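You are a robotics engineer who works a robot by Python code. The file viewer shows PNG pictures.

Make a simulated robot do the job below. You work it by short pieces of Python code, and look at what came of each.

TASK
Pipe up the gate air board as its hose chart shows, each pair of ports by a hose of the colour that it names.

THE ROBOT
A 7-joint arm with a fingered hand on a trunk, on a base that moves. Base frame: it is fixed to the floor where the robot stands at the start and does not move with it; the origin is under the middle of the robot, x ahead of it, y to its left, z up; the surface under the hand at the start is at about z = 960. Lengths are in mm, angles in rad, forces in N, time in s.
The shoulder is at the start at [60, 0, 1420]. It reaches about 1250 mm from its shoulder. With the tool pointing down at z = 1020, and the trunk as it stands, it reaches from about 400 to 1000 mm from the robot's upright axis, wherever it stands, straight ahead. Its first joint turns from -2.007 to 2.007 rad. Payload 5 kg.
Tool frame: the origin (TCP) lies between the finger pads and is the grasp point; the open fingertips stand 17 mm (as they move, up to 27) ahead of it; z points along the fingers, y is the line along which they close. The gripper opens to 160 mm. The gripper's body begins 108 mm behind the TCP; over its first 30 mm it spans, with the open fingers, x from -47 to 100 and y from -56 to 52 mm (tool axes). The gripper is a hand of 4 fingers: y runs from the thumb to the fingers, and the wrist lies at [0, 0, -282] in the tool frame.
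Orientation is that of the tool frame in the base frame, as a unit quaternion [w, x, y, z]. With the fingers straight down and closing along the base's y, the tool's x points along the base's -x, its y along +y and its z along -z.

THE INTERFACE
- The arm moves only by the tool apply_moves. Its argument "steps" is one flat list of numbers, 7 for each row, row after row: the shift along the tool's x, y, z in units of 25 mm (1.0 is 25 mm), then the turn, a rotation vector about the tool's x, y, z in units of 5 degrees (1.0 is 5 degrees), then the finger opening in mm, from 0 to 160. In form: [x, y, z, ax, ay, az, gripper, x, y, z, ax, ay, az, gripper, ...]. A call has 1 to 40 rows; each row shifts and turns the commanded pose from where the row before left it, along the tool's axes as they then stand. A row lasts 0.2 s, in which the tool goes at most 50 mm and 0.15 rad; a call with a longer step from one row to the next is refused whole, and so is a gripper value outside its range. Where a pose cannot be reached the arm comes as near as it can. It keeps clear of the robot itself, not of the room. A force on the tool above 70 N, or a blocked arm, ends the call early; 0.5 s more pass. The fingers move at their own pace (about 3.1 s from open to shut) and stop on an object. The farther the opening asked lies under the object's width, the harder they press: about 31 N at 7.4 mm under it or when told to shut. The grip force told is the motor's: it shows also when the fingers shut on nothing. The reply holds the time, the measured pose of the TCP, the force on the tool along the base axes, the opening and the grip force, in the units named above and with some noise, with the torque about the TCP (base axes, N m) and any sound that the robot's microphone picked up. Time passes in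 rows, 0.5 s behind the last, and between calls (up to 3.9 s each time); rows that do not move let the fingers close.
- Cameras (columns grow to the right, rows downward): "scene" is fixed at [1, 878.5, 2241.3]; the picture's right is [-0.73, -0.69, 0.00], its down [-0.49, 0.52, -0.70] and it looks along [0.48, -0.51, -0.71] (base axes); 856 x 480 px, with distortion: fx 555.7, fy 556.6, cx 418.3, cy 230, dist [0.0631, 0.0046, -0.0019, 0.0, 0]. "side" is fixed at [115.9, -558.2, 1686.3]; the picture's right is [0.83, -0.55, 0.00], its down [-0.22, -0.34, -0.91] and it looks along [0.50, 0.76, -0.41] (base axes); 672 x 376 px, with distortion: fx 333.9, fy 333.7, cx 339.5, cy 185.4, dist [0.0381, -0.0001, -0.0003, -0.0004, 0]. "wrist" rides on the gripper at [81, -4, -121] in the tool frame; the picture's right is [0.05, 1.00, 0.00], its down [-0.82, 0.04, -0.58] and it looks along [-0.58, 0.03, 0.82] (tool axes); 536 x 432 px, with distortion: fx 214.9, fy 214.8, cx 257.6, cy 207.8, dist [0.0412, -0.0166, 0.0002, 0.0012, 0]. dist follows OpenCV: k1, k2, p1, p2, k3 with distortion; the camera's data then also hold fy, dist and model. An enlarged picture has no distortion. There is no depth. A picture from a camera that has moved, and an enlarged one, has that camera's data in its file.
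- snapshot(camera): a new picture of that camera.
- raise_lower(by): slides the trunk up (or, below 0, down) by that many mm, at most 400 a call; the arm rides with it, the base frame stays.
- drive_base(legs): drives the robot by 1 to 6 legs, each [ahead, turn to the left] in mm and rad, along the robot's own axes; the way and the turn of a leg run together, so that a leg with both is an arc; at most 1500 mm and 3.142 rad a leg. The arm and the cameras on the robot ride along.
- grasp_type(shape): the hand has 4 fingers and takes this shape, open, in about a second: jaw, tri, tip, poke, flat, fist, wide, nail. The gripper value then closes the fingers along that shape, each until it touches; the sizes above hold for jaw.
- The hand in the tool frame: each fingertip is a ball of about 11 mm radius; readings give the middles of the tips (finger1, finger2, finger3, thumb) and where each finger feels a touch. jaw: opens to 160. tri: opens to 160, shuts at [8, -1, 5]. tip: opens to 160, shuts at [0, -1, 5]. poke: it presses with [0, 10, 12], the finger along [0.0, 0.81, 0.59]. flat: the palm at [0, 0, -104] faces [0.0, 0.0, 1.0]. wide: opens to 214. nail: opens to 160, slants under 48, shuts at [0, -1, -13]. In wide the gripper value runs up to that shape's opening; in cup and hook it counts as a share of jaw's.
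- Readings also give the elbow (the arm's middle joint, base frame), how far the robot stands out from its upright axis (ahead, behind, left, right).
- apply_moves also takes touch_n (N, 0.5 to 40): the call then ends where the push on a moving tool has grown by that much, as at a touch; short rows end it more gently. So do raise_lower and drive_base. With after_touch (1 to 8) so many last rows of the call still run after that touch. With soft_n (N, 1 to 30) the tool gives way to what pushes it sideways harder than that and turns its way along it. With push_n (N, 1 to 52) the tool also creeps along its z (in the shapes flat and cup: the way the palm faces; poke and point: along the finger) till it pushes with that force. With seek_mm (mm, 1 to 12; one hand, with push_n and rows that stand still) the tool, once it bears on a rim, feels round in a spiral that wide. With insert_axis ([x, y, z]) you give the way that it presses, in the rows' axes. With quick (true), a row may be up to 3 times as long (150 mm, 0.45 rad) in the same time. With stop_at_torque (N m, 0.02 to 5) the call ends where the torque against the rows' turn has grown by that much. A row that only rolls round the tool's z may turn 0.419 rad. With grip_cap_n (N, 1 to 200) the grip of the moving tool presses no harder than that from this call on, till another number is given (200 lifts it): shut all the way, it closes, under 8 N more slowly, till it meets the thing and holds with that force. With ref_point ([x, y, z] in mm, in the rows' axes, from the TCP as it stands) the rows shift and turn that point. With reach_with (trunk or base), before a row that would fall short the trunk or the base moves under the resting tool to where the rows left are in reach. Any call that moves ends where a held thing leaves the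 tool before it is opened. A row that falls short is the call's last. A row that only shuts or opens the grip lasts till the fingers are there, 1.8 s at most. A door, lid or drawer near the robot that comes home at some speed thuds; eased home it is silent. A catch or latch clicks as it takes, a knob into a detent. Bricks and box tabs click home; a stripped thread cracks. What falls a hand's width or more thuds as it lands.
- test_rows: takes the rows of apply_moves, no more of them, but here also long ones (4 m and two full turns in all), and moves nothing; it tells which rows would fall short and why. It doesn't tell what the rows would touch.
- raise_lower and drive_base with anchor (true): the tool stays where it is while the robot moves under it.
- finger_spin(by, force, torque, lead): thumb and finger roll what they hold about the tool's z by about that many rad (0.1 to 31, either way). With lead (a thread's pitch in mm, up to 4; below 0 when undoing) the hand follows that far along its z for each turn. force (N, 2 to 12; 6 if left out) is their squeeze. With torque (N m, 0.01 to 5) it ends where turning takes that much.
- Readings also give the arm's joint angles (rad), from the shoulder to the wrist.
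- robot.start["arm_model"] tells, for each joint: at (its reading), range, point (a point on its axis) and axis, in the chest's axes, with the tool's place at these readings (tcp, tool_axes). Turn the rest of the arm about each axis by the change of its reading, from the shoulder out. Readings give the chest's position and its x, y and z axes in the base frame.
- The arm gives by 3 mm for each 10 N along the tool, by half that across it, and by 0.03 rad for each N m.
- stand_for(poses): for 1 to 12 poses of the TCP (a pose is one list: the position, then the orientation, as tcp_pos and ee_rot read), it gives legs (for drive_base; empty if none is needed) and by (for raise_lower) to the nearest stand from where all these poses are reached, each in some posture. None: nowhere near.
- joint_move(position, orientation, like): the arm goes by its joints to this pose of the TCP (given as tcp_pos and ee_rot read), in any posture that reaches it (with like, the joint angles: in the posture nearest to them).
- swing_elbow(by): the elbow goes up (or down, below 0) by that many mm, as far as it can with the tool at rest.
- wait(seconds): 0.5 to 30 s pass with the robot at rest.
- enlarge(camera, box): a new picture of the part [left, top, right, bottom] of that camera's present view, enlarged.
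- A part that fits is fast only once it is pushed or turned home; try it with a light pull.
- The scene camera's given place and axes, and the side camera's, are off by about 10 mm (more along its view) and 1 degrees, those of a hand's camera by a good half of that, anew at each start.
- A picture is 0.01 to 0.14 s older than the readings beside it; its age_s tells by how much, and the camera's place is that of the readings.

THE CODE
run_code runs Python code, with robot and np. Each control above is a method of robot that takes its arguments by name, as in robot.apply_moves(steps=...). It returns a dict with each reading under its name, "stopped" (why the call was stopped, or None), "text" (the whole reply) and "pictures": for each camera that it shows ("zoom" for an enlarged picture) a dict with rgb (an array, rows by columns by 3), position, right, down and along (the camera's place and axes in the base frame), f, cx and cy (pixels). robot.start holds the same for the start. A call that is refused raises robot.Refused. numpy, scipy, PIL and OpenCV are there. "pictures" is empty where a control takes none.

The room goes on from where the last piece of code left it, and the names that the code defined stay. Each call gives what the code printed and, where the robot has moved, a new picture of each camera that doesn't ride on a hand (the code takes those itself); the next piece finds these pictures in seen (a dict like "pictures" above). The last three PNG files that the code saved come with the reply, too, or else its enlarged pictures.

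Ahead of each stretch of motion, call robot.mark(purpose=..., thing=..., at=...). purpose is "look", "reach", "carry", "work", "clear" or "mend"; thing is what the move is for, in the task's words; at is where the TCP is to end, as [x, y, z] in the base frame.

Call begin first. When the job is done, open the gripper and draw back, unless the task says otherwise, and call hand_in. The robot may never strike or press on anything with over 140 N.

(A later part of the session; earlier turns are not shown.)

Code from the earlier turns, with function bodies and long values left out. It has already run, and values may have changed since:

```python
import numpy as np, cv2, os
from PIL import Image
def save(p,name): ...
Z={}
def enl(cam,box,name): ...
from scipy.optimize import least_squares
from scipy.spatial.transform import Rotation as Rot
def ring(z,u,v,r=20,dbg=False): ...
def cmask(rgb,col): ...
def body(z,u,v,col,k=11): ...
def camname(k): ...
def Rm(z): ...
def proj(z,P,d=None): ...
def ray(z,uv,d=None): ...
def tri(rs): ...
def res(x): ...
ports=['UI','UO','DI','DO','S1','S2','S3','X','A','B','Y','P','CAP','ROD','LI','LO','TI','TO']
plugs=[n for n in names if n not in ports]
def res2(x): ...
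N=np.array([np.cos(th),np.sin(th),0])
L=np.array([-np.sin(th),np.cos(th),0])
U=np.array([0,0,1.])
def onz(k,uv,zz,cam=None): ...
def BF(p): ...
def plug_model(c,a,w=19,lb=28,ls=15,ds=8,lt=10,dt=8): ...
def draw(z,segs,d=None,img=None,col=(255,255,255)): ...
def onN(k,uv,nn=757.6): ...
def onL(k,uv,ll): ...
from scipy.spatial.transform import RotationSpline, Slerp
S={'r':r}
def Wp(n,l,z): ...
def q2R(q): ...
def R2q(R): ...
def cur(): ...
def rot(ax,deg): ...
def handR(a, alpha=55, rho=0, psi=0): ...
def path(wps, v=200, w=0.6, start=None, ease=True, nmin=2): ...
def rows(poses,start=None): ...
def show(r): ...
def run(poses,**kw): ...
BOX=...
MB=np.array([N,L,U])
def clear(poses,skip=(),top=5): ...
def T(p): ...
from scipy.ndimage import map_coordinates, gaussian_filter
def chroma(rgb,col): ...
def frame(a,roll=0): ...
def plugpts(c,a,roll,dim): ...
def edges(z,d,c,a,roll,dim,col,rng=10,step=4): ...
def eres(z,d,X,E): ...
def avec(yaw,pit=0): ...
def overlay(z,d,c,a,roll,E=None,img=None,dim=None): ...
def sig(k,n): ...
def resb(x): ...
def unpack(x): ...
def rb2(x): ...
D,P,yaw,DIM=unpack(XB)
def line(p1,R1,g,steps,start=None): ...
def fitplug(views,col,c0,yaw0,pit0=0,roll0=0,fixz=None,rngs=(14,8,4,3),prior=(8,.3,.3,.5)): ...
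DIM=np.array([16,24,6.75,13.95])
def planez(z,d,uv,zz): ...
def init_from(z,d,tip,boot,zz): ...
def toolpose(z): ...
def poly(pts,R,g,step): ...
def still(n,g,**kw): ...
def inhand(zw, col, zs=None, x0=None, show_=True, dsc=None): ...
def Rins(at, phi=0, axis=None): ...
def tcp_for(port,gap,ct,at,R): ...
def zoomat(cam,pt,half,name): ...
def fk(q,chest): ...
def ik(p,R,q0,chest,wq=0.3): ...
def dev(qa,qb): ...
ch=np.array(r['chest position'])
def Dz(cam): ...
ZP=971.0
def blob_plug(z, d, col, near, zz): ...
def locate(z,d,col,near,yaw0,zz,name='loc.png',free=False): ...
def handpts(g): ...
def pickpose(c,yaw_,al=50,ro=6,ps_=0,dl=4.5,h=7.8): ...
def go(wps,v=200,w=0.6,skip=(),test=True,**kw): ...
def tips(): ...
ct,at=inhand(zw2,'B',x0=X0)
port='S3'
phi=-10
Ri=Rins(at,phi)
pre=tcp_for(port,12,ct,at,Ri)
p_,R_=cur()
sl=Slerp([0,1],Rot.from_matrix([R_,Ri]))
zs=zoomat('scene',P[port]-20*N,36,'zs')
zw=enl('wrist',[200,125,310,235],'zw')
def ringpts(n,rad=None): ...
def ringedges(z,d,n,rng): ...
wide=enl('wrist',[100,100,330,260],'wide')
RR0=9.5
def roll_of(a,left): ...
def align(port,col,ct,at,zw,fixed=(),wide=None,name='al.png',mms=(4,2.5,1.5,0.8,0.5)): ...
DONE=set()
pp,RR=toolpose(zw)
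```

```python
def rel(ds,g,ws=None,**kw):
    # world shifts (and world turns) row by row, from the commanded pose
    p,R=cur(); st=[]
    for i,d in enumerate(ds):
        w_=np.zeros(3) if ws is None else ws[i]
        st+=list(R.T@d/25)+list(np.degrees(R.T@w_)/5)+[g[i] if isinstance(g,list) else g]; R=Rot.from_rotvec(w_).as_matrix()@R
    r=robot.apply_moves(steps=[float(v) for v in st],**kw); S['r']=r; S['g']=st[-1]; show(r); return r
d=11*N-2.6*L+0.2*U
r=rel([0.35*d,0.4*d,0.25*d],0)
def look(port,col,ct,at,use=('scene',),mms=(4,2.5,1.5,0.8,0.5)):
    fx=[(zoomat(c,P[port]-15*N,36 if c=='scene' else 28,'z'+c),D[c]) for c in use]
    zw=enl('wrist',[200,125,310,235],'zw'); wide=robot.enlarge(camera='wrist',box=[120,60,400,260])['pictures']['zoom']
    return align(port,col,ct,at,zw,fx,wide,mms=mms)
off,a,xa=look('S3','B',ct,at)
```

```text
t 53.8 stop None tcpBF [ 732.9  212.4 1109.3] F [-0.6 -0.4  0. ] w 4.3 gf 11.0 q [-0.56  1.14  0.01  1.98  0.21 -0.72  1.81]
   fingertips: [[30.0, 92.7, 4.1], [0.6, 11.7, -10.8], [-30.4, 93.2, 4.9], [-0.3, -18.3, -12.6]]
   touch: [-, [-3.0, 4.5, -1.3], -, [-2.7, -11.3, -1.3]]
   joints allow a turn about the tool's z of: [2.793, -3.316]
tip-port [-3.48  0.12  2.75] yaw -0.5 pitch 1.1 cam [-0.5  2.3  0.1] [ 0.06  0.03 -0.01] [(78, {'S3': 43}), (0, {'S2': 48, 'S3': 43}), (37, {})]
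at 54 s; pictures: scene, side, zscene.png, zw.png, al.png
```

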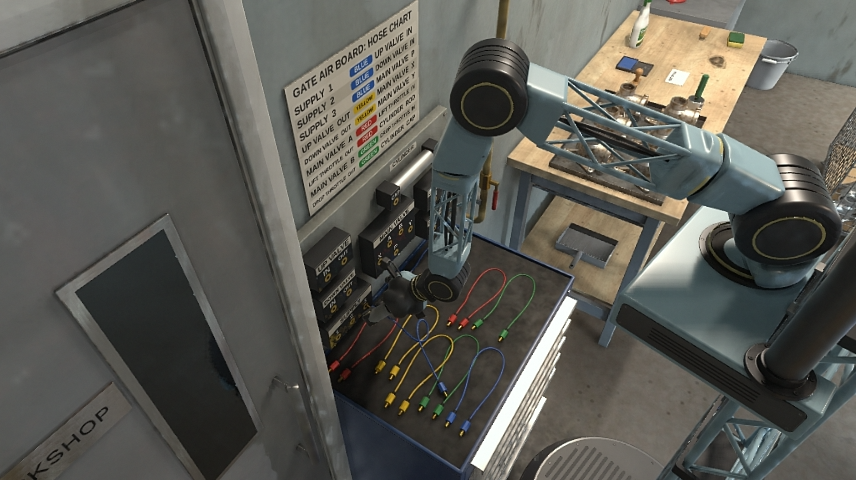

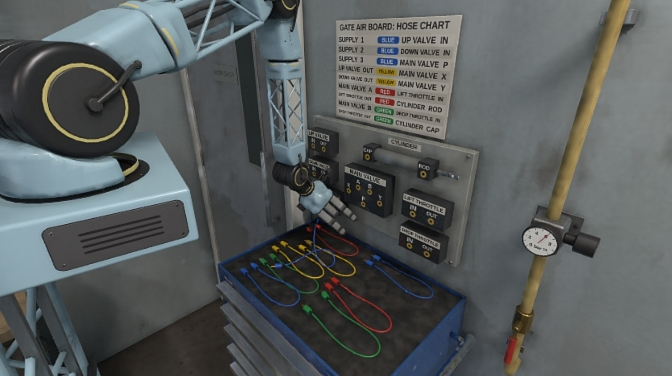

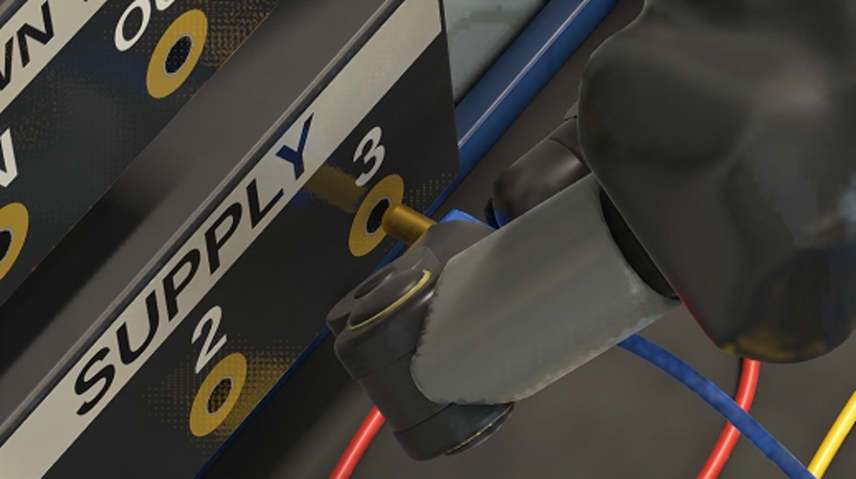

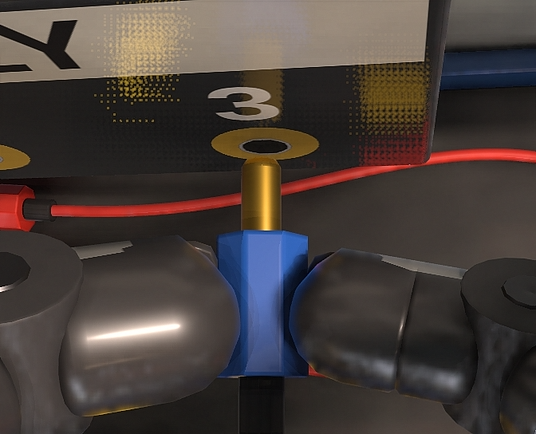

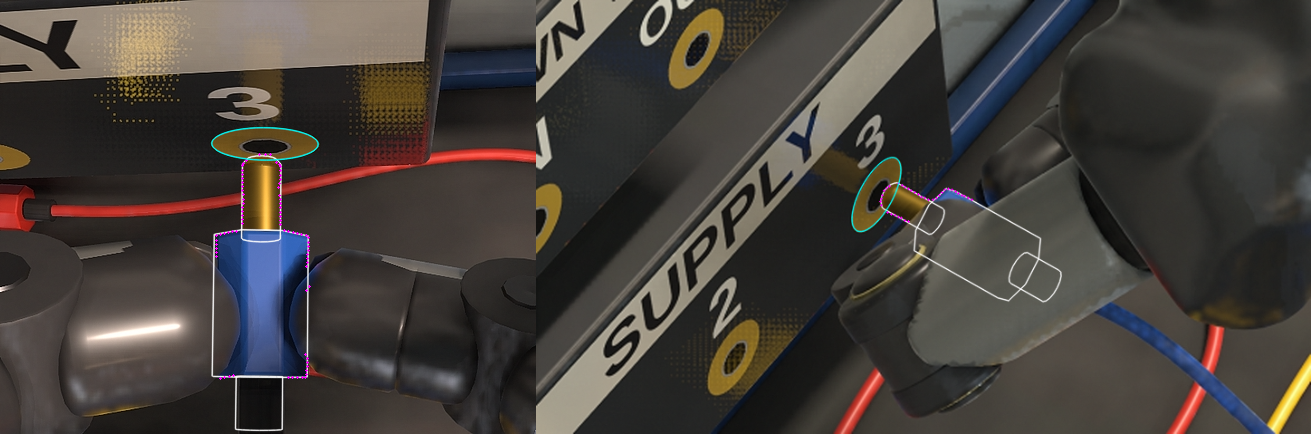

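```python
robot.mark(purpose='work',thing='push the blue plug into SUPPLY 3',at=(cur()[0]+17*N-2.6*U).round().tolist())
p0_,_=cur()
r=rel([-1.8*U-0.1*L,-0.8*U+0.7*N]+[1.3*N]*3+[1.8*N]*9,0,touch_n=6)
print(BF(cur()[0]-p0_))
zs=zoomat('scene',P[port]-15*N,36,'zs'); zw=enl('wrist',[200,125,310,235],'zw')
```

```text
t 56.8 stop stopped in row 12: the force on the tool changed by as much as was asked; the commanded pose now lies on the row's line, as far along as the tool got tcpBF [ 746.6  214.  1105.3] F [-1.1  0.5 -0.8] w 3.6 gf 24.6 q [-0.55  1.15  0.01  1.95  0.2  -0.7   1.8 ]
   fingertips: [[30.1, 95.3, 3.5], [0.6, 11.7, -10.8], [-29.8, 95.0, 4.2], [-0.3, -18.3, -12.6]]
   touch: [-, [-3.1, 4.9, -1.0], -, [-3.4, -11.3, -0.4]]
   joints allow a turn about the tool's z of: [2.793, -3.316]
   stopped in row 12: the force on the tool changed by as much as was asked; the commanded pose now lies on the row's line, as far along as the tool got
[13.8  1.5 -4. ]
at 57 s; pictures: scene, side, zs.png, zw.png
```

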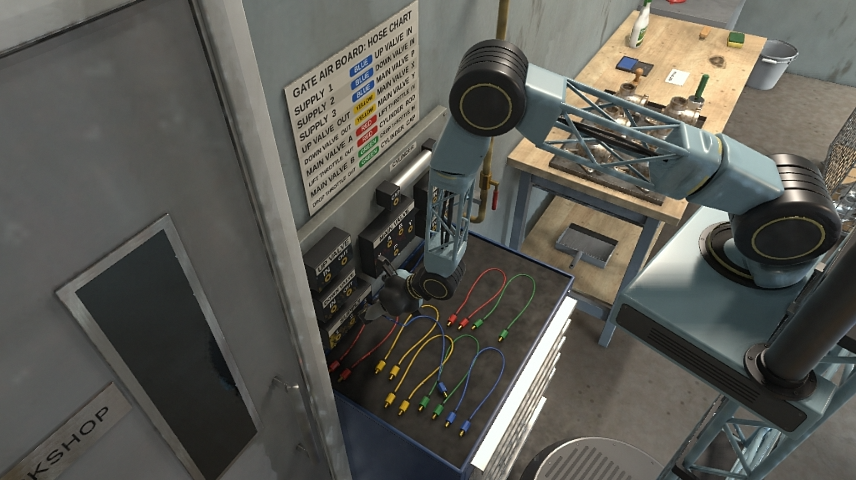

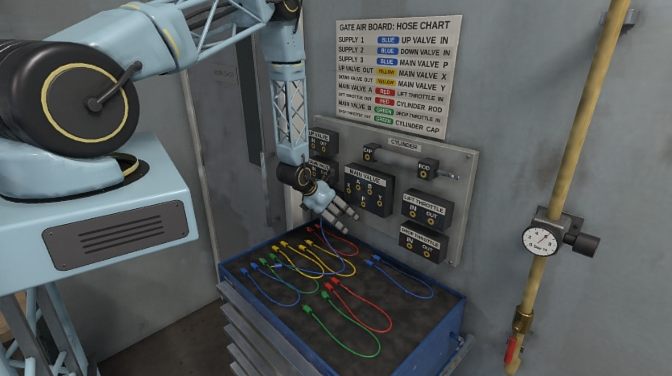

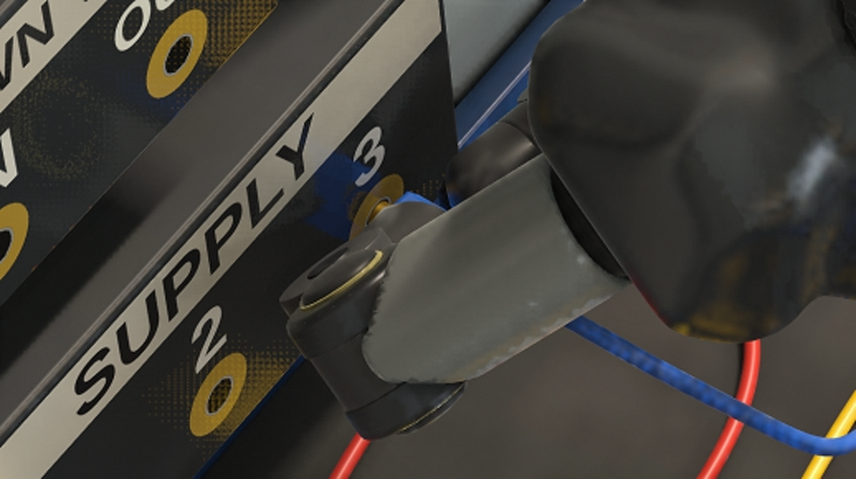

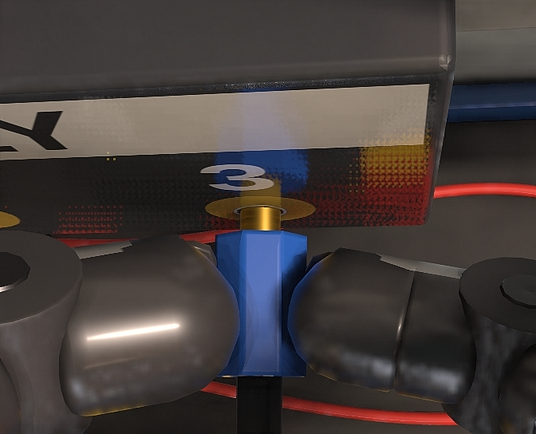

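```python
p0_,_=cur()
r=rel([1.3*N]*9,0,touch_n=24)
print(BF(cur()[0]-p0_))
zs=zoomat('scene',P[port]-15*N,36,'zs'); zw=enl('wrist',[200,125,310,235],'zw')
```

```text
t 58.8 stop None tcpBF [ 750.8  212.3 1106.4] F [-10.7   1.1   2.1] w 4.3 gf 25.1 q [-0.54  1.15  0.02  1.93  0.2  -0.68  1.8 ]
   fingertips: [[30.2, 93.5, 4.8], [0.6, 11.7, -10.8], [-29.9, 94.3, 4.7], [-0.3, -18.3, -12.6]]
   touch: [-, [-3.5, 4.6, -1.1], -, [-2.3, -11.3, -0.8]]
   joints allow a turn about the tool's z of: [2.793, -3.316]
   heard: snap
[ 4.2 -1.6  1.1]
at 59 s; pictures: scene, side, zs.png, zw.png
```

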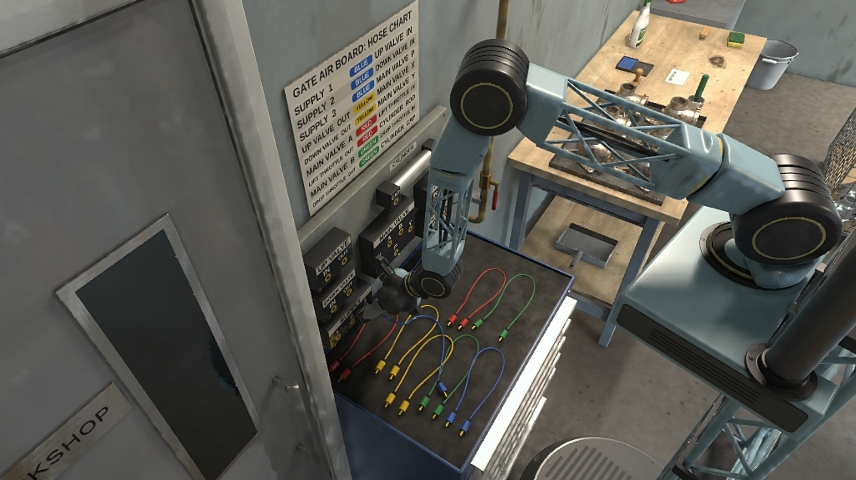

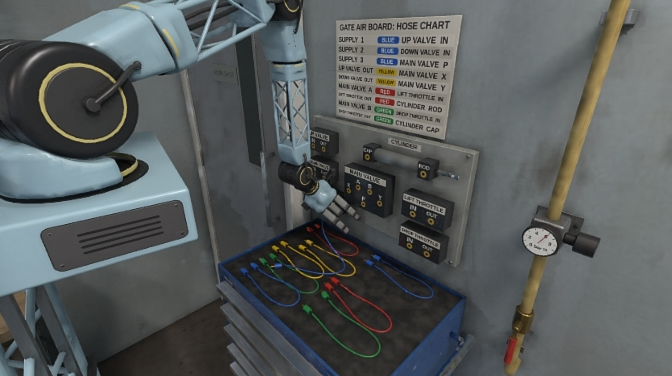

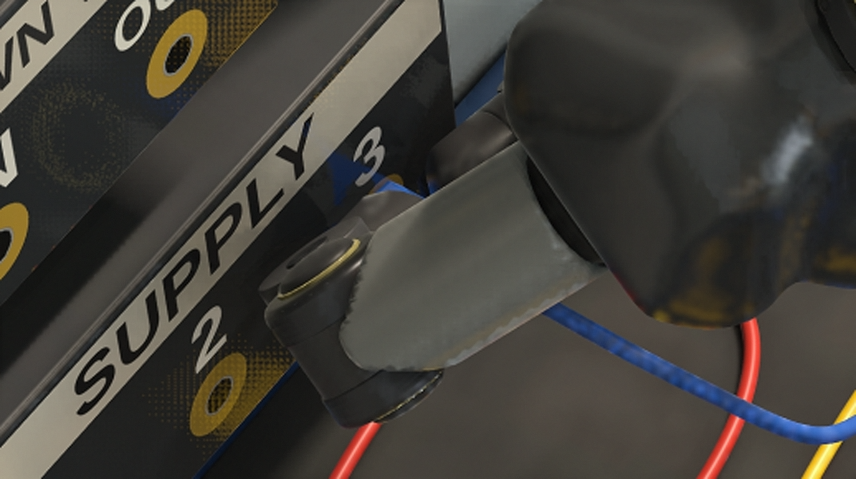

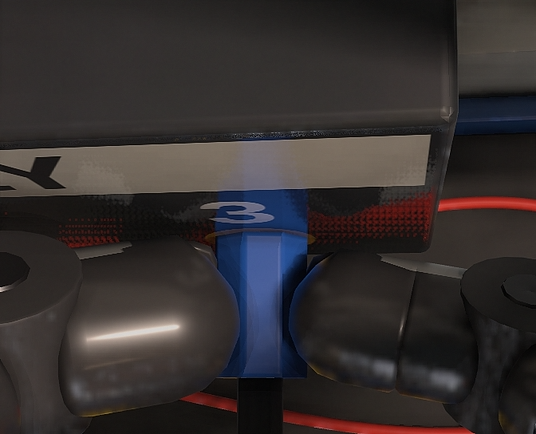

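```python
p0_,_=cur()
r=rel([-3*N,-3*N,-3*N,-2*N,0*N,0*N],0); print(r['mean force'] if 'mean force' in r else '')
print(BF(cur()[0]-p0_))
zw=enl('wrist',[200,125,310,235],'zw')
```

```text
t 60.1 stop None tcpBF [ 750.2  212.1 1106.7] F [8.1 1.  0.8] w 2.8 gf 24.5 q [-0.54  1.15  0.02  1.94  0.2  -0.69  1.8 ]
   mean force: [7.91, 2.91, -0.12]
   fingertips: [[30.2, 93.5, 4.8], [0.1, 12.4, -9.7], [-29.9, 94.3, 4.7], [-0.3, -18.3, -12.6]]
   touch: [-, [-3.2, 5.4, -1.5], -, [-2.3, -11.2, -0.9]]
   joints allow a turn about the tool's z of: [2.793, -3.316]
[7.91, 2.91, -0.12]
[-0.5 -0.2  0.3]
at 60 s; pictures: scene, side, zw.png
```

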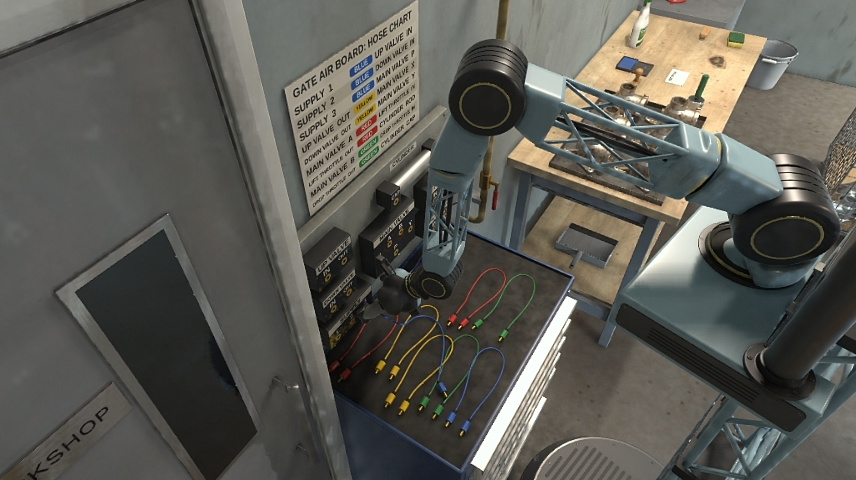

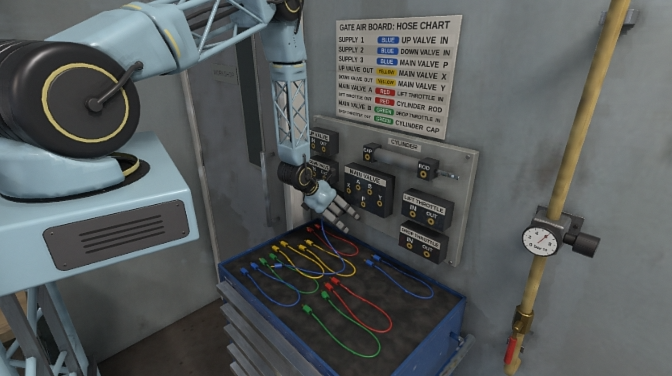

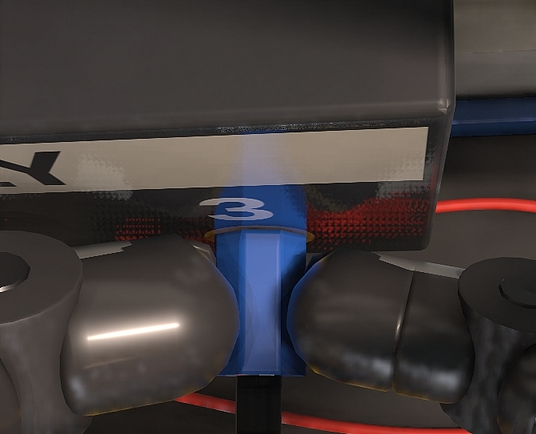

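```python
DONE.add('S3')
zs=zoomat('scene',Wp(520,230,970),60,'zs'); zd=zoomat('side',Wp(540,200,1000),60,'zd')
x=locate(zs,D['scene'],'B',Wp(490,235,971),None,ZP)
```

```text
plug [516.  241.1 971. ] yaw 146.3 pitch 3.1 roll 2.8 inl 63 65
at 60 s; pictures: zs.png, zd.png, loc.png
```

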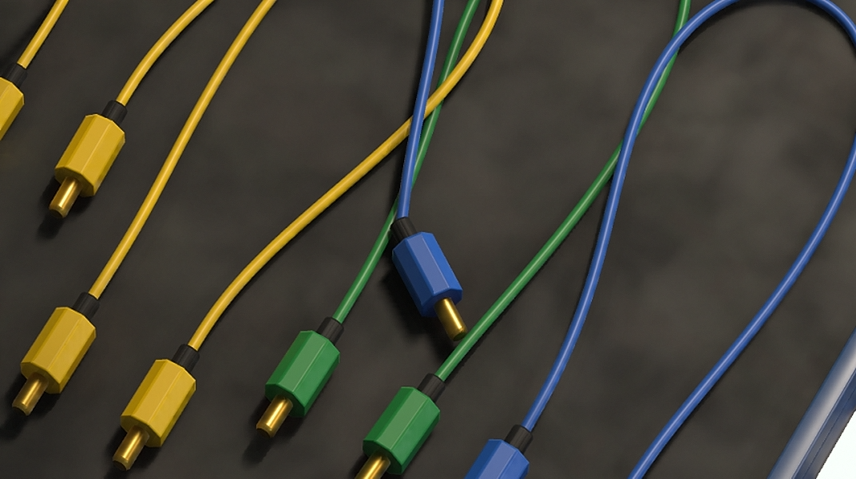

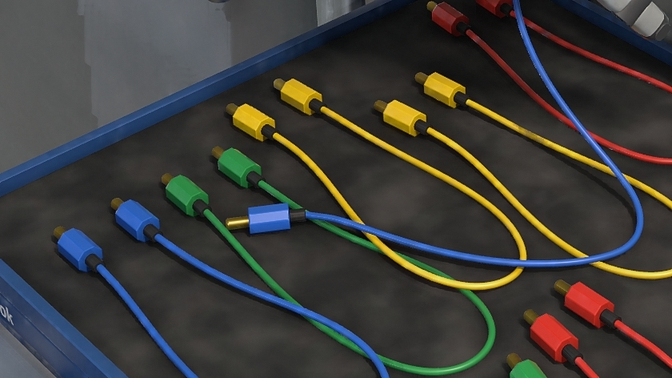

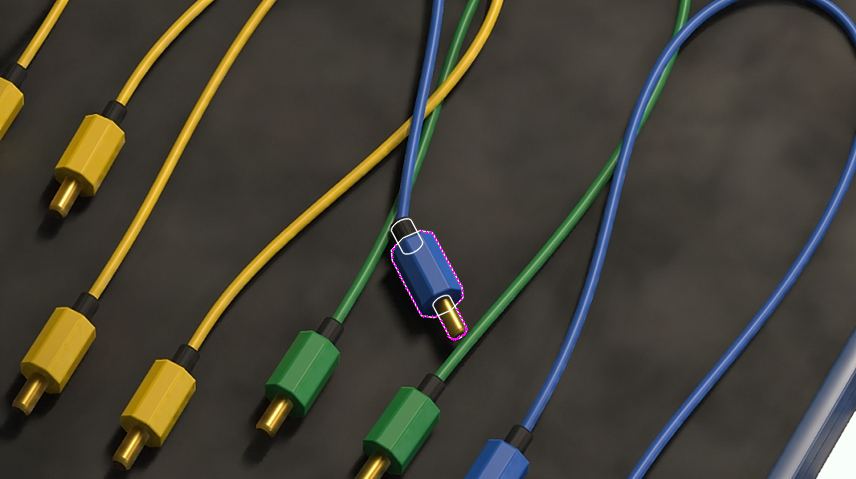

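```python
from scipy.ndimage import distance_transform_edt
def hosemask(z,col):
    hsv=cv2.cvtColor(z['rgb'],cv2.COLOR_RGB2HSV).astype(int); h,s_,v=hsv[...,0],hsv[...,1],hsv[...,2]
    return {'R':((h<8)|(h>170))&(s_>110)&(v>50),'Y':(h>17)&(h<32)&(s_>140)&(v>90),'G':(h>50)&(h<85)&(s_>90)&(v>40),'B':(h>102)&(h<118)&(s_>120)&(v>60)}[col]
def bigviews():
    a=robot.enlarge(camera='scene',box=[290,190,590,440])['pictures']['zoom']; b=robot.enlarge(camera='side',box=[215,130,475,370])['pictures']['zoom']; return a,b
def trace(col,start,dirn,end=None,views=None,ln=450,step=6):
    # follow a hose in 3D from start by beam search over both fixed views
    a,b=views or bigviews(); dts=[]
    for z in (a,b):
        m=hosemask(z,col); dts.append(distance_transform_edt(~m))
    def cost(X):
        c=0
        for z,dt,cam in ((a,dts[0],'scene'),(b,dts[1],'side')):
            uv=proj(z,X,D[cam]); c=c+np.minimum(map_coordinates(dt,[uv[:,1],uv[:,0]],order=1,mode='nearest'),4)**2/4
        return c+np.clip(963-X[:,2],0,None)
    rng=np.random.default_rng(0); paths=np.array([[start]]); dirs=np.array([dirn/np.linalg.norm(dirn)]); cs=np.zeros(1)
    for i in range(int(ln/step)):
        K=40; dd=np.repeat(dirs,K,0); nd=dd+rng.normal(0,0.6 if i==0 else 0.13,dd.shape); nd/=np.linalg.norm(nd,axis=1)[:,None]
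        X=np.repeat(paths[:,-1],K,0)+step*nd; c=np.repeat(cs,K)+cost(X)+(0 if i==0 else 25*((nd-dd)**2).sum(1))
        if end is not None: c=c+np.clip(np.linalg.norm(X-end,axis=1)-(ln-(i+1)*step),0,None)*0.3
        key=np.round(X/2).astype(int); o=np.argsort(c); _,ui=np.unique(key[o],axis=0,return_index=True); idx=o[np.sort(ui)][:400]
        paths=np.concatenate([np.repeat(paths,K,0)[idx],X[idx,None]],1); dirs=nd[idx]; cs=c[idx]
    H=paths[0]; ims=[]
    for z,cam in ((a,'scene'),(b,'side')):
        im=z['rgb'].copy()
        for uv in proj(z,H[::2],D[cam]): cv2.circle(im,tuple(uv.round().astype(int)),2,(255,255,255),-1)
        ims.append(cv2.resize(im,(int(im.shape[1]*480/im.shape[0]),480)))
    Image.fromarray(np.hstack(ims)).save('tr.png'); return H
def hose_clear(H,poses):
    best={}
    for i,(p,R,g) in enumerate(poses):
        for nm,c,rr in handpts(g):
            d=np.linalg.norm(H-(p+R@c),axis=1); k=d.argmin(); v=d[k]-rr-2
            if v<best.get(nm,(1e9,))[0]: best[nm]=(round(float(v)),i,int(k))
    return sorted([(v,k) for k,v in best.items()])[:4]
H=trace('B',x[:3]-22*avec(x[3]),avec(x[3]+np.pi),P['S3']-34*N)
print([BF(h).round().tolist() for h in H[::6]])
for al in (50,44,38):
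    tg,Rg=pickpose(x[:3],x[3],al=al,ro=6); print(al,hose_clear(H[4:],[(tg,Rg,26)])); clear([(tg,Rg,26)],skip=[(k,'tray') for k in('f3','th','f2','nail')],top=3); print(ik(tg,Rg,np.array([-.3,1.4,0,1.6,-2,-.9,1.7]),ch)[0].round(2))
```

```text
[[534.0, 229.0, 971.0], [550.0, 197.0, 971.0], [563.0, 163.0, 973.0], [578.0, 131.0, 971.0], [599.0, 102.0, 971.0], [627.0, 80.0, 971.0], [661.0, 77.0, 973.0], [686.0, 102.0, 977.0], [686.0, 133.0, 992.0], [680.0, 157.0, 1019.0], [679.0, 179.0, 1046.0], [685.0, 199.0, 1075.0], [702.0, 213.0, 1102.0]]
50 [((16, 0, 57), 'palm'), ((27, 0, 0), 'th'), ((29, 0, 58), 'wr'), ((40, 0, 0), 'nail')]
[((6.0, 0), ('wr', 'MAIN')), ((32.4, 0), ('f3', 'rimL')), ((35.1, 0), ('f1', 'rimL'))]
[-0.39  1.52 -0.    1.41 -2.38 -1.02  1.62]
44 [((22, 0, 59), 'palm'), ((27, 0, 0), 'th'), ((39, 0, 0), 'nail'), ((40, 0, 63), 'wr')]
[((22.3, 0), ('wr', 'MAIN')), ((32.7, 0), ('f1', 'rimL')), ((33.8, 0), ('f3', 'rimL'))]
[-0.41  1.47 -0.    1.5  -2.35 -0.89  1.6 ]
38 [((27, 0, 0), 'th'), ((32, 0, 60), 'palm'), ((37, 0, 0), 'nail'), ((42, 0, 0), 'f2')]
[((30.0, 0), ('f1', 'rimL')), ((35.0, 0), ('f3', 'rimL')), ((39.5, 0), ('f1', 'tray'))]
[-0.44  1.43 -0.    1.58 -2.31 -0.76  1.57]
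at 60 s; pictures: tr.png
```

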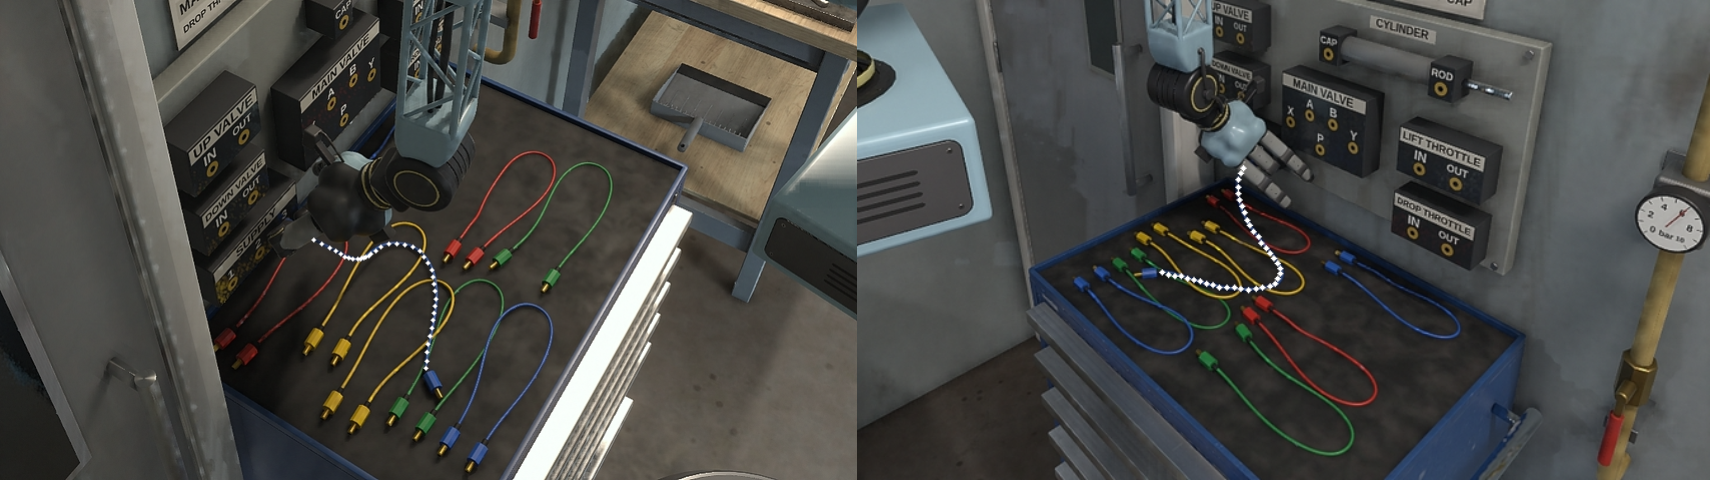

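```python
PL={n:(P[n].copy(),yaw[n]) for n in plugs if n not in('B3a','B3b')}
def plug_clear(poses,skip=(),top=3):
    pts=[];rad=[];nm_=[]
    for n,(c,y_) in PL.items():
        if n in skip: continue
        c=np.array([c[0],c[1],968.]); a=avec(y_)
        for s_,rr in ((-8,8.5),(0,8.5),(8,8.5),(-18,4.5),(17,3.5),(23,3.5)): pts.append(c+s_*a);rad.append(rr);nm_.append(n)
    for n in DONE:
        for s_,rr in ((6,8.7),(12,8.7),(19,8.7),(30,4.5)): pts.append(P[n]-s_*N);rad.append(rr);nm_.append(n)
    pts=np.array(pts);rad=np.array(rad);best={}
    for i,(p,R,g) in enumerate(poses):
        for nm,c,rr in handpts(g):
            d=np.linalg.norm(pts-(p+R@c),axis=1)-rad-rr
            for k in np.argsort(d)[:6]:
                if nm_[k] in skip: continue
                if d[k]<best.get((nm,nm_[k]),(1e9,))[0]: best[nm,nm_[k]]=(round(float(d[k]),1),i)
    return sorted([(v,k) for k,v in best.items()])[:top]
for ps_ in (0,8,12,16):
    tg,Rg=pickpose(x[:3],x[3],al=50,ro=6.5,ps_=ps_,dl=5.5); print(ps_,plug_clear([(tg,Rg,26)]))
xs=x.copy(); tg,Rg=pickpose(x[:3],x[3],al=50,ro=6.5,ps_=12,dl=5.5)
robot.mark(purpose='clear',thing='blue plug in SUPPLY 3',at=(cur()[0]-35*N+25*U).round().tolist())
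r=rel([4*N,0*N],[0,26])
p_,R_=cur(); y0=0; y1=np.degrees(x[3])-12
def Ry(deg,al=46,ro=0): return handR(avec(np.radians(deg)),al,ro)
wps=[(p_-30*N+18*U,R_,26),(Wp(620,225,1135),Ry(30),26),(Wp(535,238,1065),Ry(105,48,5),26),(tg+22*U,Rg,26)]
ps=path(wps,v=200,w=0.7); print(len(ps),hose_clear(H,ps[2:]),plug_clear(ps[2:]))
robot.mark(purpose='reach',thing='other plug of the blue hose',at=tg.round().tolist())
r=go(wps,v=200,w=0.7)
zw=enl('wrist',[170,125,360,275],'zw')
x=locate(zw,D['wrist'],'B',xs[:3],xs[3],970,free=True); tips()
```

```text
0 [((-16.6, 0), ('f3', 'Y2a')), ((3.7, 0), ('f2', 'G1a')), ((16.2, 0), ('f3', 'Y1b'))]
8 [((-3.8, 0), ('f3', 'Y2a')), ((7.2, 0), ('f2', 'G1a')), ((7.7, 0), ('f3', 'Y1b'))]
12 [((2.3, 0), ('f3', 'Y1b')), ((3.9, 0), ('f3', 'Y2a')), ((9.1, 0), ('f2', 'G1a'))]
16 [((-2.9, 0), ('f3', 'Y1b')), ((10.9, 0), ('f2', 'G1a')), ((11.0, 0), ('f3', 'Y2a'))]
t 61.9 stop None tcpBF [ 751.1  211.9 1104.9] F [-0.8 -0.3 -0.9] w 26.3 gf 0.3 q [-0.54  1.15  0.02  1.94  0.2  -0.69  1.8 ]
   fingertips: [[30.1, 123.8, -13.8], [-0.2, 23.4, -11.2], [-29.6, 124.3, -14.6], [0.0, -26.1, -13.8]]
   joints allow a turn about the tool's z of: [2.793, -3.316]
21 [((4, 11, 68), 'f3'), ((27, 18, 0), 'nail'), ((28, 18, 0), 'f2'), ((28, 18, 0), 'th')] [((14.0, 18), ('f3', 'Y2a')), ((18.8, 18), ('f3', 'Y1b')), ((24.1, 18), ('f2', 'G1a'))]
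[((11.5, 0), ('nail', 'SUP')), ((14.9, 0), ('th', 'SUP')), ((15.4, 0), ('f2', 'SUP'))]
t 66.6 stop None tcpBF [513.4 243.2 992.2] F [ 0.6 -0.  -0.4] w 26.3 gf 0.2 q [-0.65  1.52 -0.37  1.56 -1.79 -1.26  1.4 ]
   fingertips: [[30.1, 123.8, -13.8], [-0.2, 23.4, -11.2], [-29.8, 126.0, -15.1], [0.0, -26.1, -13.8]]
   joints allow a turn about the tool's z of: [1.571, -4.887]
   err [-2.6 -3.6  2.1] [-0.01  0.14  0.18]
plug [515.6 242.7 970.8] yaw 146.6 pitch -1.3 roll -2.0 inl 82 82
tips [[592.7, 333.0, 1037.8], [535.6, 252.7, 1001.8], [625.4, 309.9, 993.2], [501.6, 216.8, 998.1]]
at 67 s; pictures: scene, side, zw.png, loc.png
```

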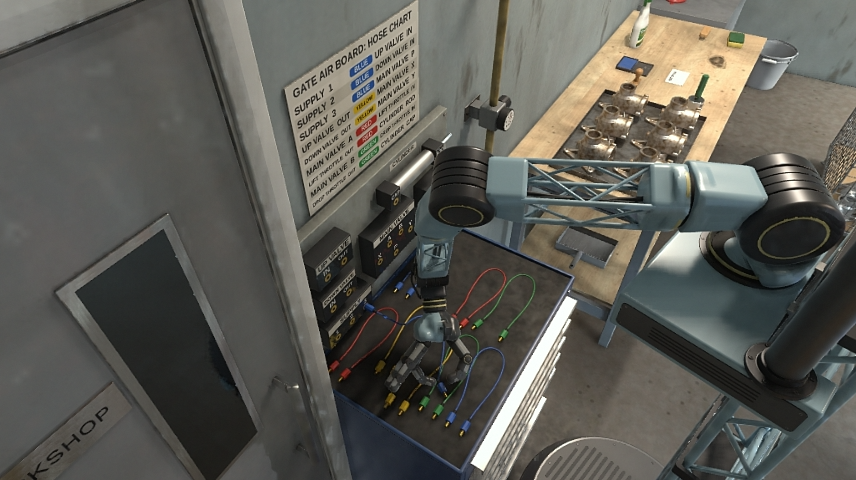

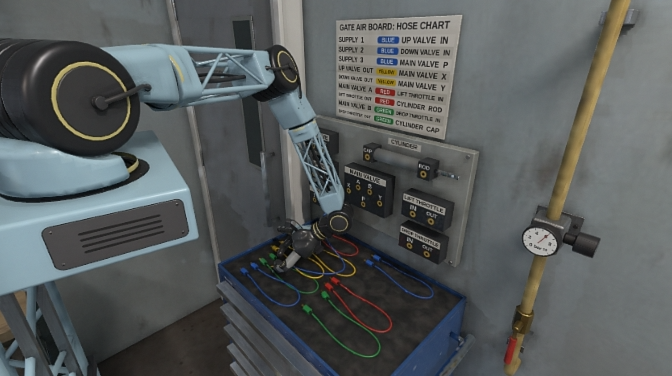

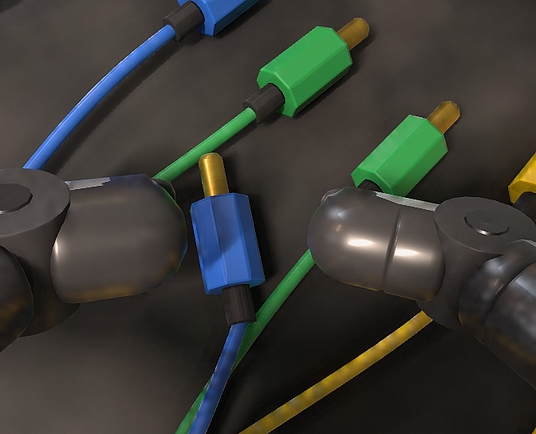

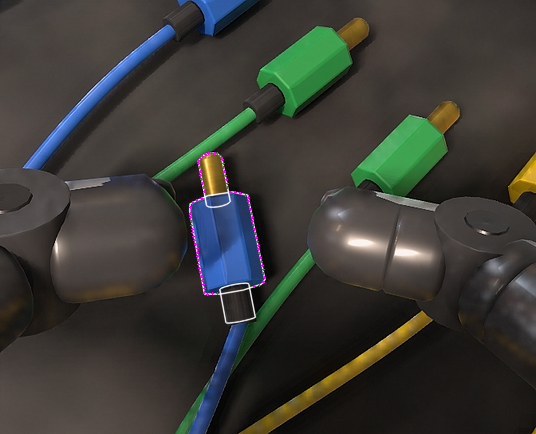

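```python
def descend(tg,Rg,g=26,pre=None):
    pts=([] if pre is None else pre)+[tg+4*U,tg-6*U]; st=[6]*(len(pts)-1)+[1.7]
    r=run(poly(pts,Rg,g,st),touch_n=5); tips(); return r
def close(cap=7,press=1.5):
    r=rel([-press*U,0*U,0*U],[S['g'],0,0],grip_cap_n=cap); tips(); return r
tg,Rg=pickpose(x[:3],x[3],al=50,ro=6.5,ps_=12,dl=5.5)
r=descend(tg,Rg)
zw=enl('wrist',[190,135,340,255],'zw0')
if cur()[0][2]<971.5:
    r=close()
    zw=enl('wrist',[190,135,340,255],'zw')
```

```text
t 68.8 stop stopped in row 8: the force on the tool changed by as much as was asked; the commanded pose now lies on the row's line, as far along as the tool got tcpBF [517.1 251.3 967.8] F [-1.4 -0.3  3.7] w 26.3 gf 0.1 q [-0.65  1.56 -0.36  1.51 -1.78 -1.24  1.41]
   fingertips: [[30.1, 123.8, -13.8], [-0.2, 23.4, -11.2], [-29.8, 126.0, -15.1], [0.0, -26.1, -13.8]]
   touch: [-, -, [-36.9, 123.8, -8.7], -]
   joints allow a turn about the tool's z of: [1.571, -4.887]
   stopped in row 8: the force on the tool changed by as much as was asked; the commanded pose now lies on the row's line, as far along as the tool got
   err [1.5 2.8 5.7] [-0.05 -0.12 -0.08]
tips [[596.0, 341.3, 1013.6], [539.2, 260.9, 977.5], [629.0, 318.2, 969.2], [505.3, 224.9, 973.7]]
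t 70.0 stop None tcpBF [517.9 251.4 967.8] F [-1.2 -1.8  4.6] w 10.3 gf 2.3 q [-0.65  1.56 -0.36  1.51 -1.78 -1.24  1.41]
   mean force: [-1.54, -1.42, 5.97]
   fingertips: [[30.1, 123.8, -13.8], [0.6, 14.0, -10.9], [-29.6, 126.3, -16.3], [-0.2, -20.1, -12.8]]
   touch: [-, [-4.5, 6.7, -8.9], [-37.0, 124.1, -10.0], [-1.4, -8.6, -10.1]]
   joints allow a turn about the tool's z of: [1.571, -4.887]
tips [[596.9, 341.2, 1013.8], [532.8, 254.8, 976.8], [630.5, 317.8, 970.3], [510.0, 229.6, 973.5]]
at 70 s; pictures: scene, side, zw0.png, zw.png
```

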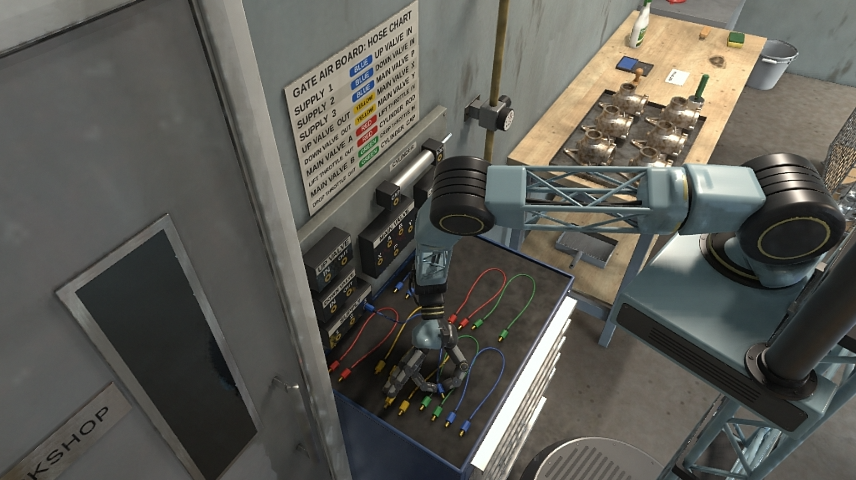

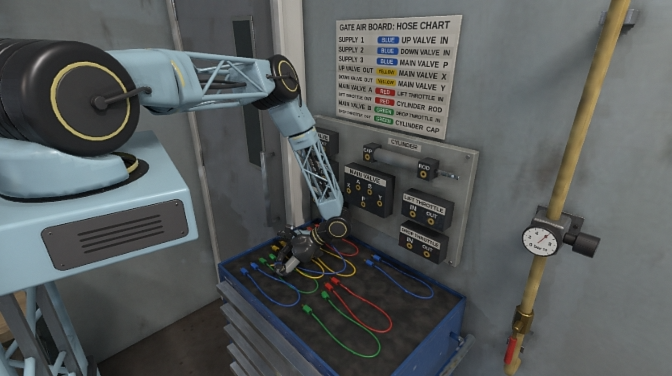

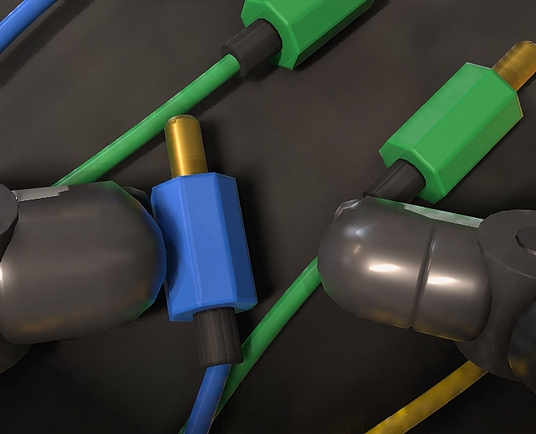

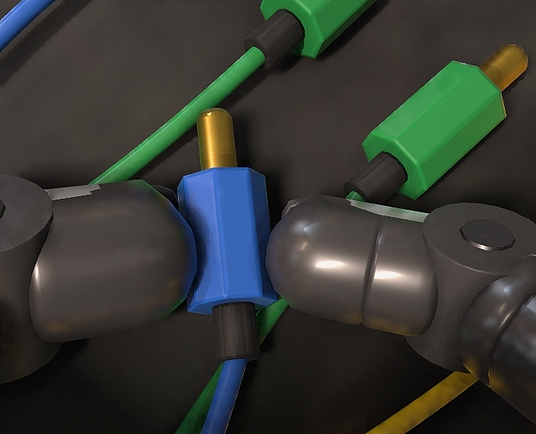

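```python
r=still(2,0,grip_cap_n=12); tips()
zw=enl('wrist',[205,160,305,240],'zw')
```

```text
t 71.5 stop None tcpBF [518.6 251.4 968.4] F [ 1.5 -0.4  5.9] w 6.7 gf 11.7 q [-0.65  1.56 -0.36  1.51 -1.77 -1.24  1.4 ]
   mean force: [1.18, 0.06, 5.48]
   fingertips: [[30.1, 100.8, 2.7], [-0.2, 13.0, -10.6], [-30.2, 120.5, -12.2], [-0.2, -19.2, -12.9]]
   touch: [-, [-1.2, 4.6, -4.2], [-36.3, 119.8, -6.5], [-2.8, -10.1, -4.9]]
   joints allow a turn about the tool's z of: [1.571, -4.887]
tips [[573.0, 334.8, 1002.5], [532.9, 254.0, 976.7], [625.5, 315.8, 968.9], [511.2, 230.3, 974.0]]
at 71 s; pictures: scene, side, zw.png
```

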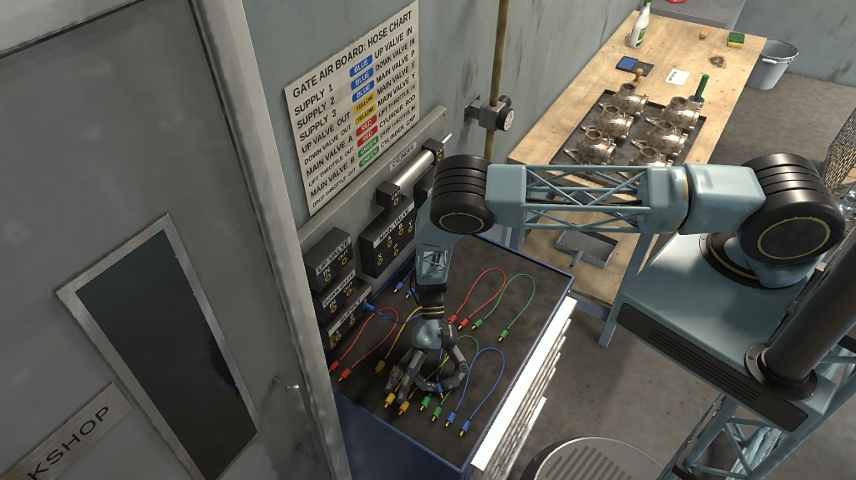

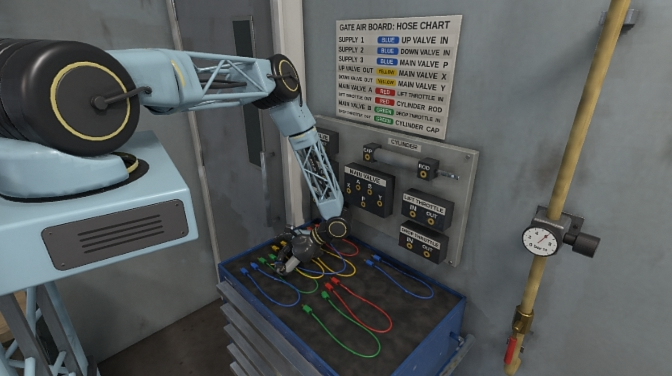

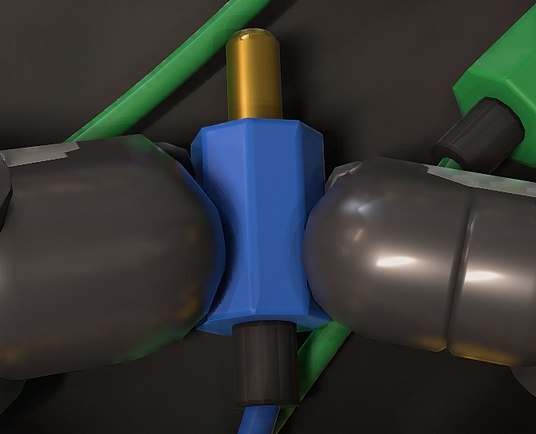

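```python
port='P'
robot.mark(purpose='carry',thing='other plug of the blue hose, to MAIN VALVE P',at=(P[port]-8*N).round().tolist())
def lift(col,h=45,side=np.zeros(3),cap=25):
    d=h*U+side
    r=rel([5*U,0.2*(d-5*U),0.3*(d-5*U),0.3*(d-5*U),0.2*(d-5*U)],0,grip_cap_n=cap)
    if r['stopped']: raise RuntimeError('stopped')
    zw=enl('wrist',[205,160,305,240],'zw'); al=np.radians(43)
    return inhand(zw,col,x0=(np.array([-2.3,-1.6,-0.7]),np.array([np.cos(al),0,np.sin(al)])))
ct,at=lift('B')
zoomat('scene',cur()[0],60,'zs')
def bestphi(port,ct,at,phis=range(-70,71,5),verbose=True):
    out=[]
    for ph in phis:
        R=Rins(at,ph); p=tcp_for(port,-14,ct,at,R); m=(1e9,None)
        for g in (0,26):
            for nm,c,rr in handpts(g):
                q=MB@(p+R@c)
                if nm not in('nail',) and not(nm in('th','f2') and c[2]>-20):
                    for b,(a0,a1,b0,b1,c0,c1) in BOX.items():
                        d=np.maximum(np.array([a0,b0,c0])-q,q-np.array([a1,b1,c1])); dd=(np.linalg.norm(np.maximum(d,0)) if d.max()>0 else d.max())-rr
                        if dd<m[0]: m=(round(float(dd),1),(nm,b))
                for n in DONE:
                    if n==port: continue
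                    e=q-MB@P[n]; s_=np.clip(-e[0],0,24); dd=min(np.linalg.norm(e+[s_,0,0])-8.7,np.linalg.norm(e+[np.clip(-e[0],24,36),0,0])-4)-rr
                    if dd<m[0]: m=(round(float(dd),1),(nm,n))
        out.append((ph,*m))
    if verbose: print(' '.join('%d:%.0f%s'%(a,b,'/'.join(c)) for a,b,c in out))
    return out
bestphi(port,ct,at);
```

```text
t 73.0 stop None tcpBF [ 517.7  252.1 1011.1] F [ 0.6  0.3 -0.3] w 4.5 gf 11.0 q [-0.67  1.48 -0.37  1.59 -1.8  -1.26  1.41]
   fingertips: [[29.7, 93.5, 5.2], [0.4, 12.3, -11.4], [-30.5, 94.7, 3.7], [-0.2, -19.2, -12.9]]
   touch: [-, [-0.6, 4.6, -4.3], -, [-1.0, -11.4, -4.2]]
   joints allow a turn about the tool's z of: [1.571, -4.887]
in hand c [ 0.5 -1.6 -3.6] alpha 48.2 side -3.3 sd [0.  0.1 0.2] [0.1 0.3] off [0. 0. 0.] n 103 0
-70:15th/MAIN -65:15th/MAIN -60:15th/MAIN -55:15th/MAIN -50:14f1/MAIN -45:8f1/MAIN -40:3f1/MAIN -35:0f1/MAIN -30:-6f1/MAIN -25:-5f1/MAIN -20:-4f1/MAIN -15:-4f1/MAIN -10:-5f1/MAIN -5:-6f1/MAIN 0:-7f1/MAIN 5:-8f1/MAIN 10:-8f1/MAIN 15:-9f1/MAIN 20:-13f1/MAIN 25:-17f1/MAIN 30:-17f1/MAIN 35:-17f1/MAIN 40:-17f1/MAIN 45:-17f1/MAIN 50:-17f1/MAIN 55:-17f1/MAIN 60:-17f1/MAIN 65:-17f1/MAIN 70:-17f1/MAIN
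at 73 s; pictures: scene, side, zw.png, ih.png, zs.png
```

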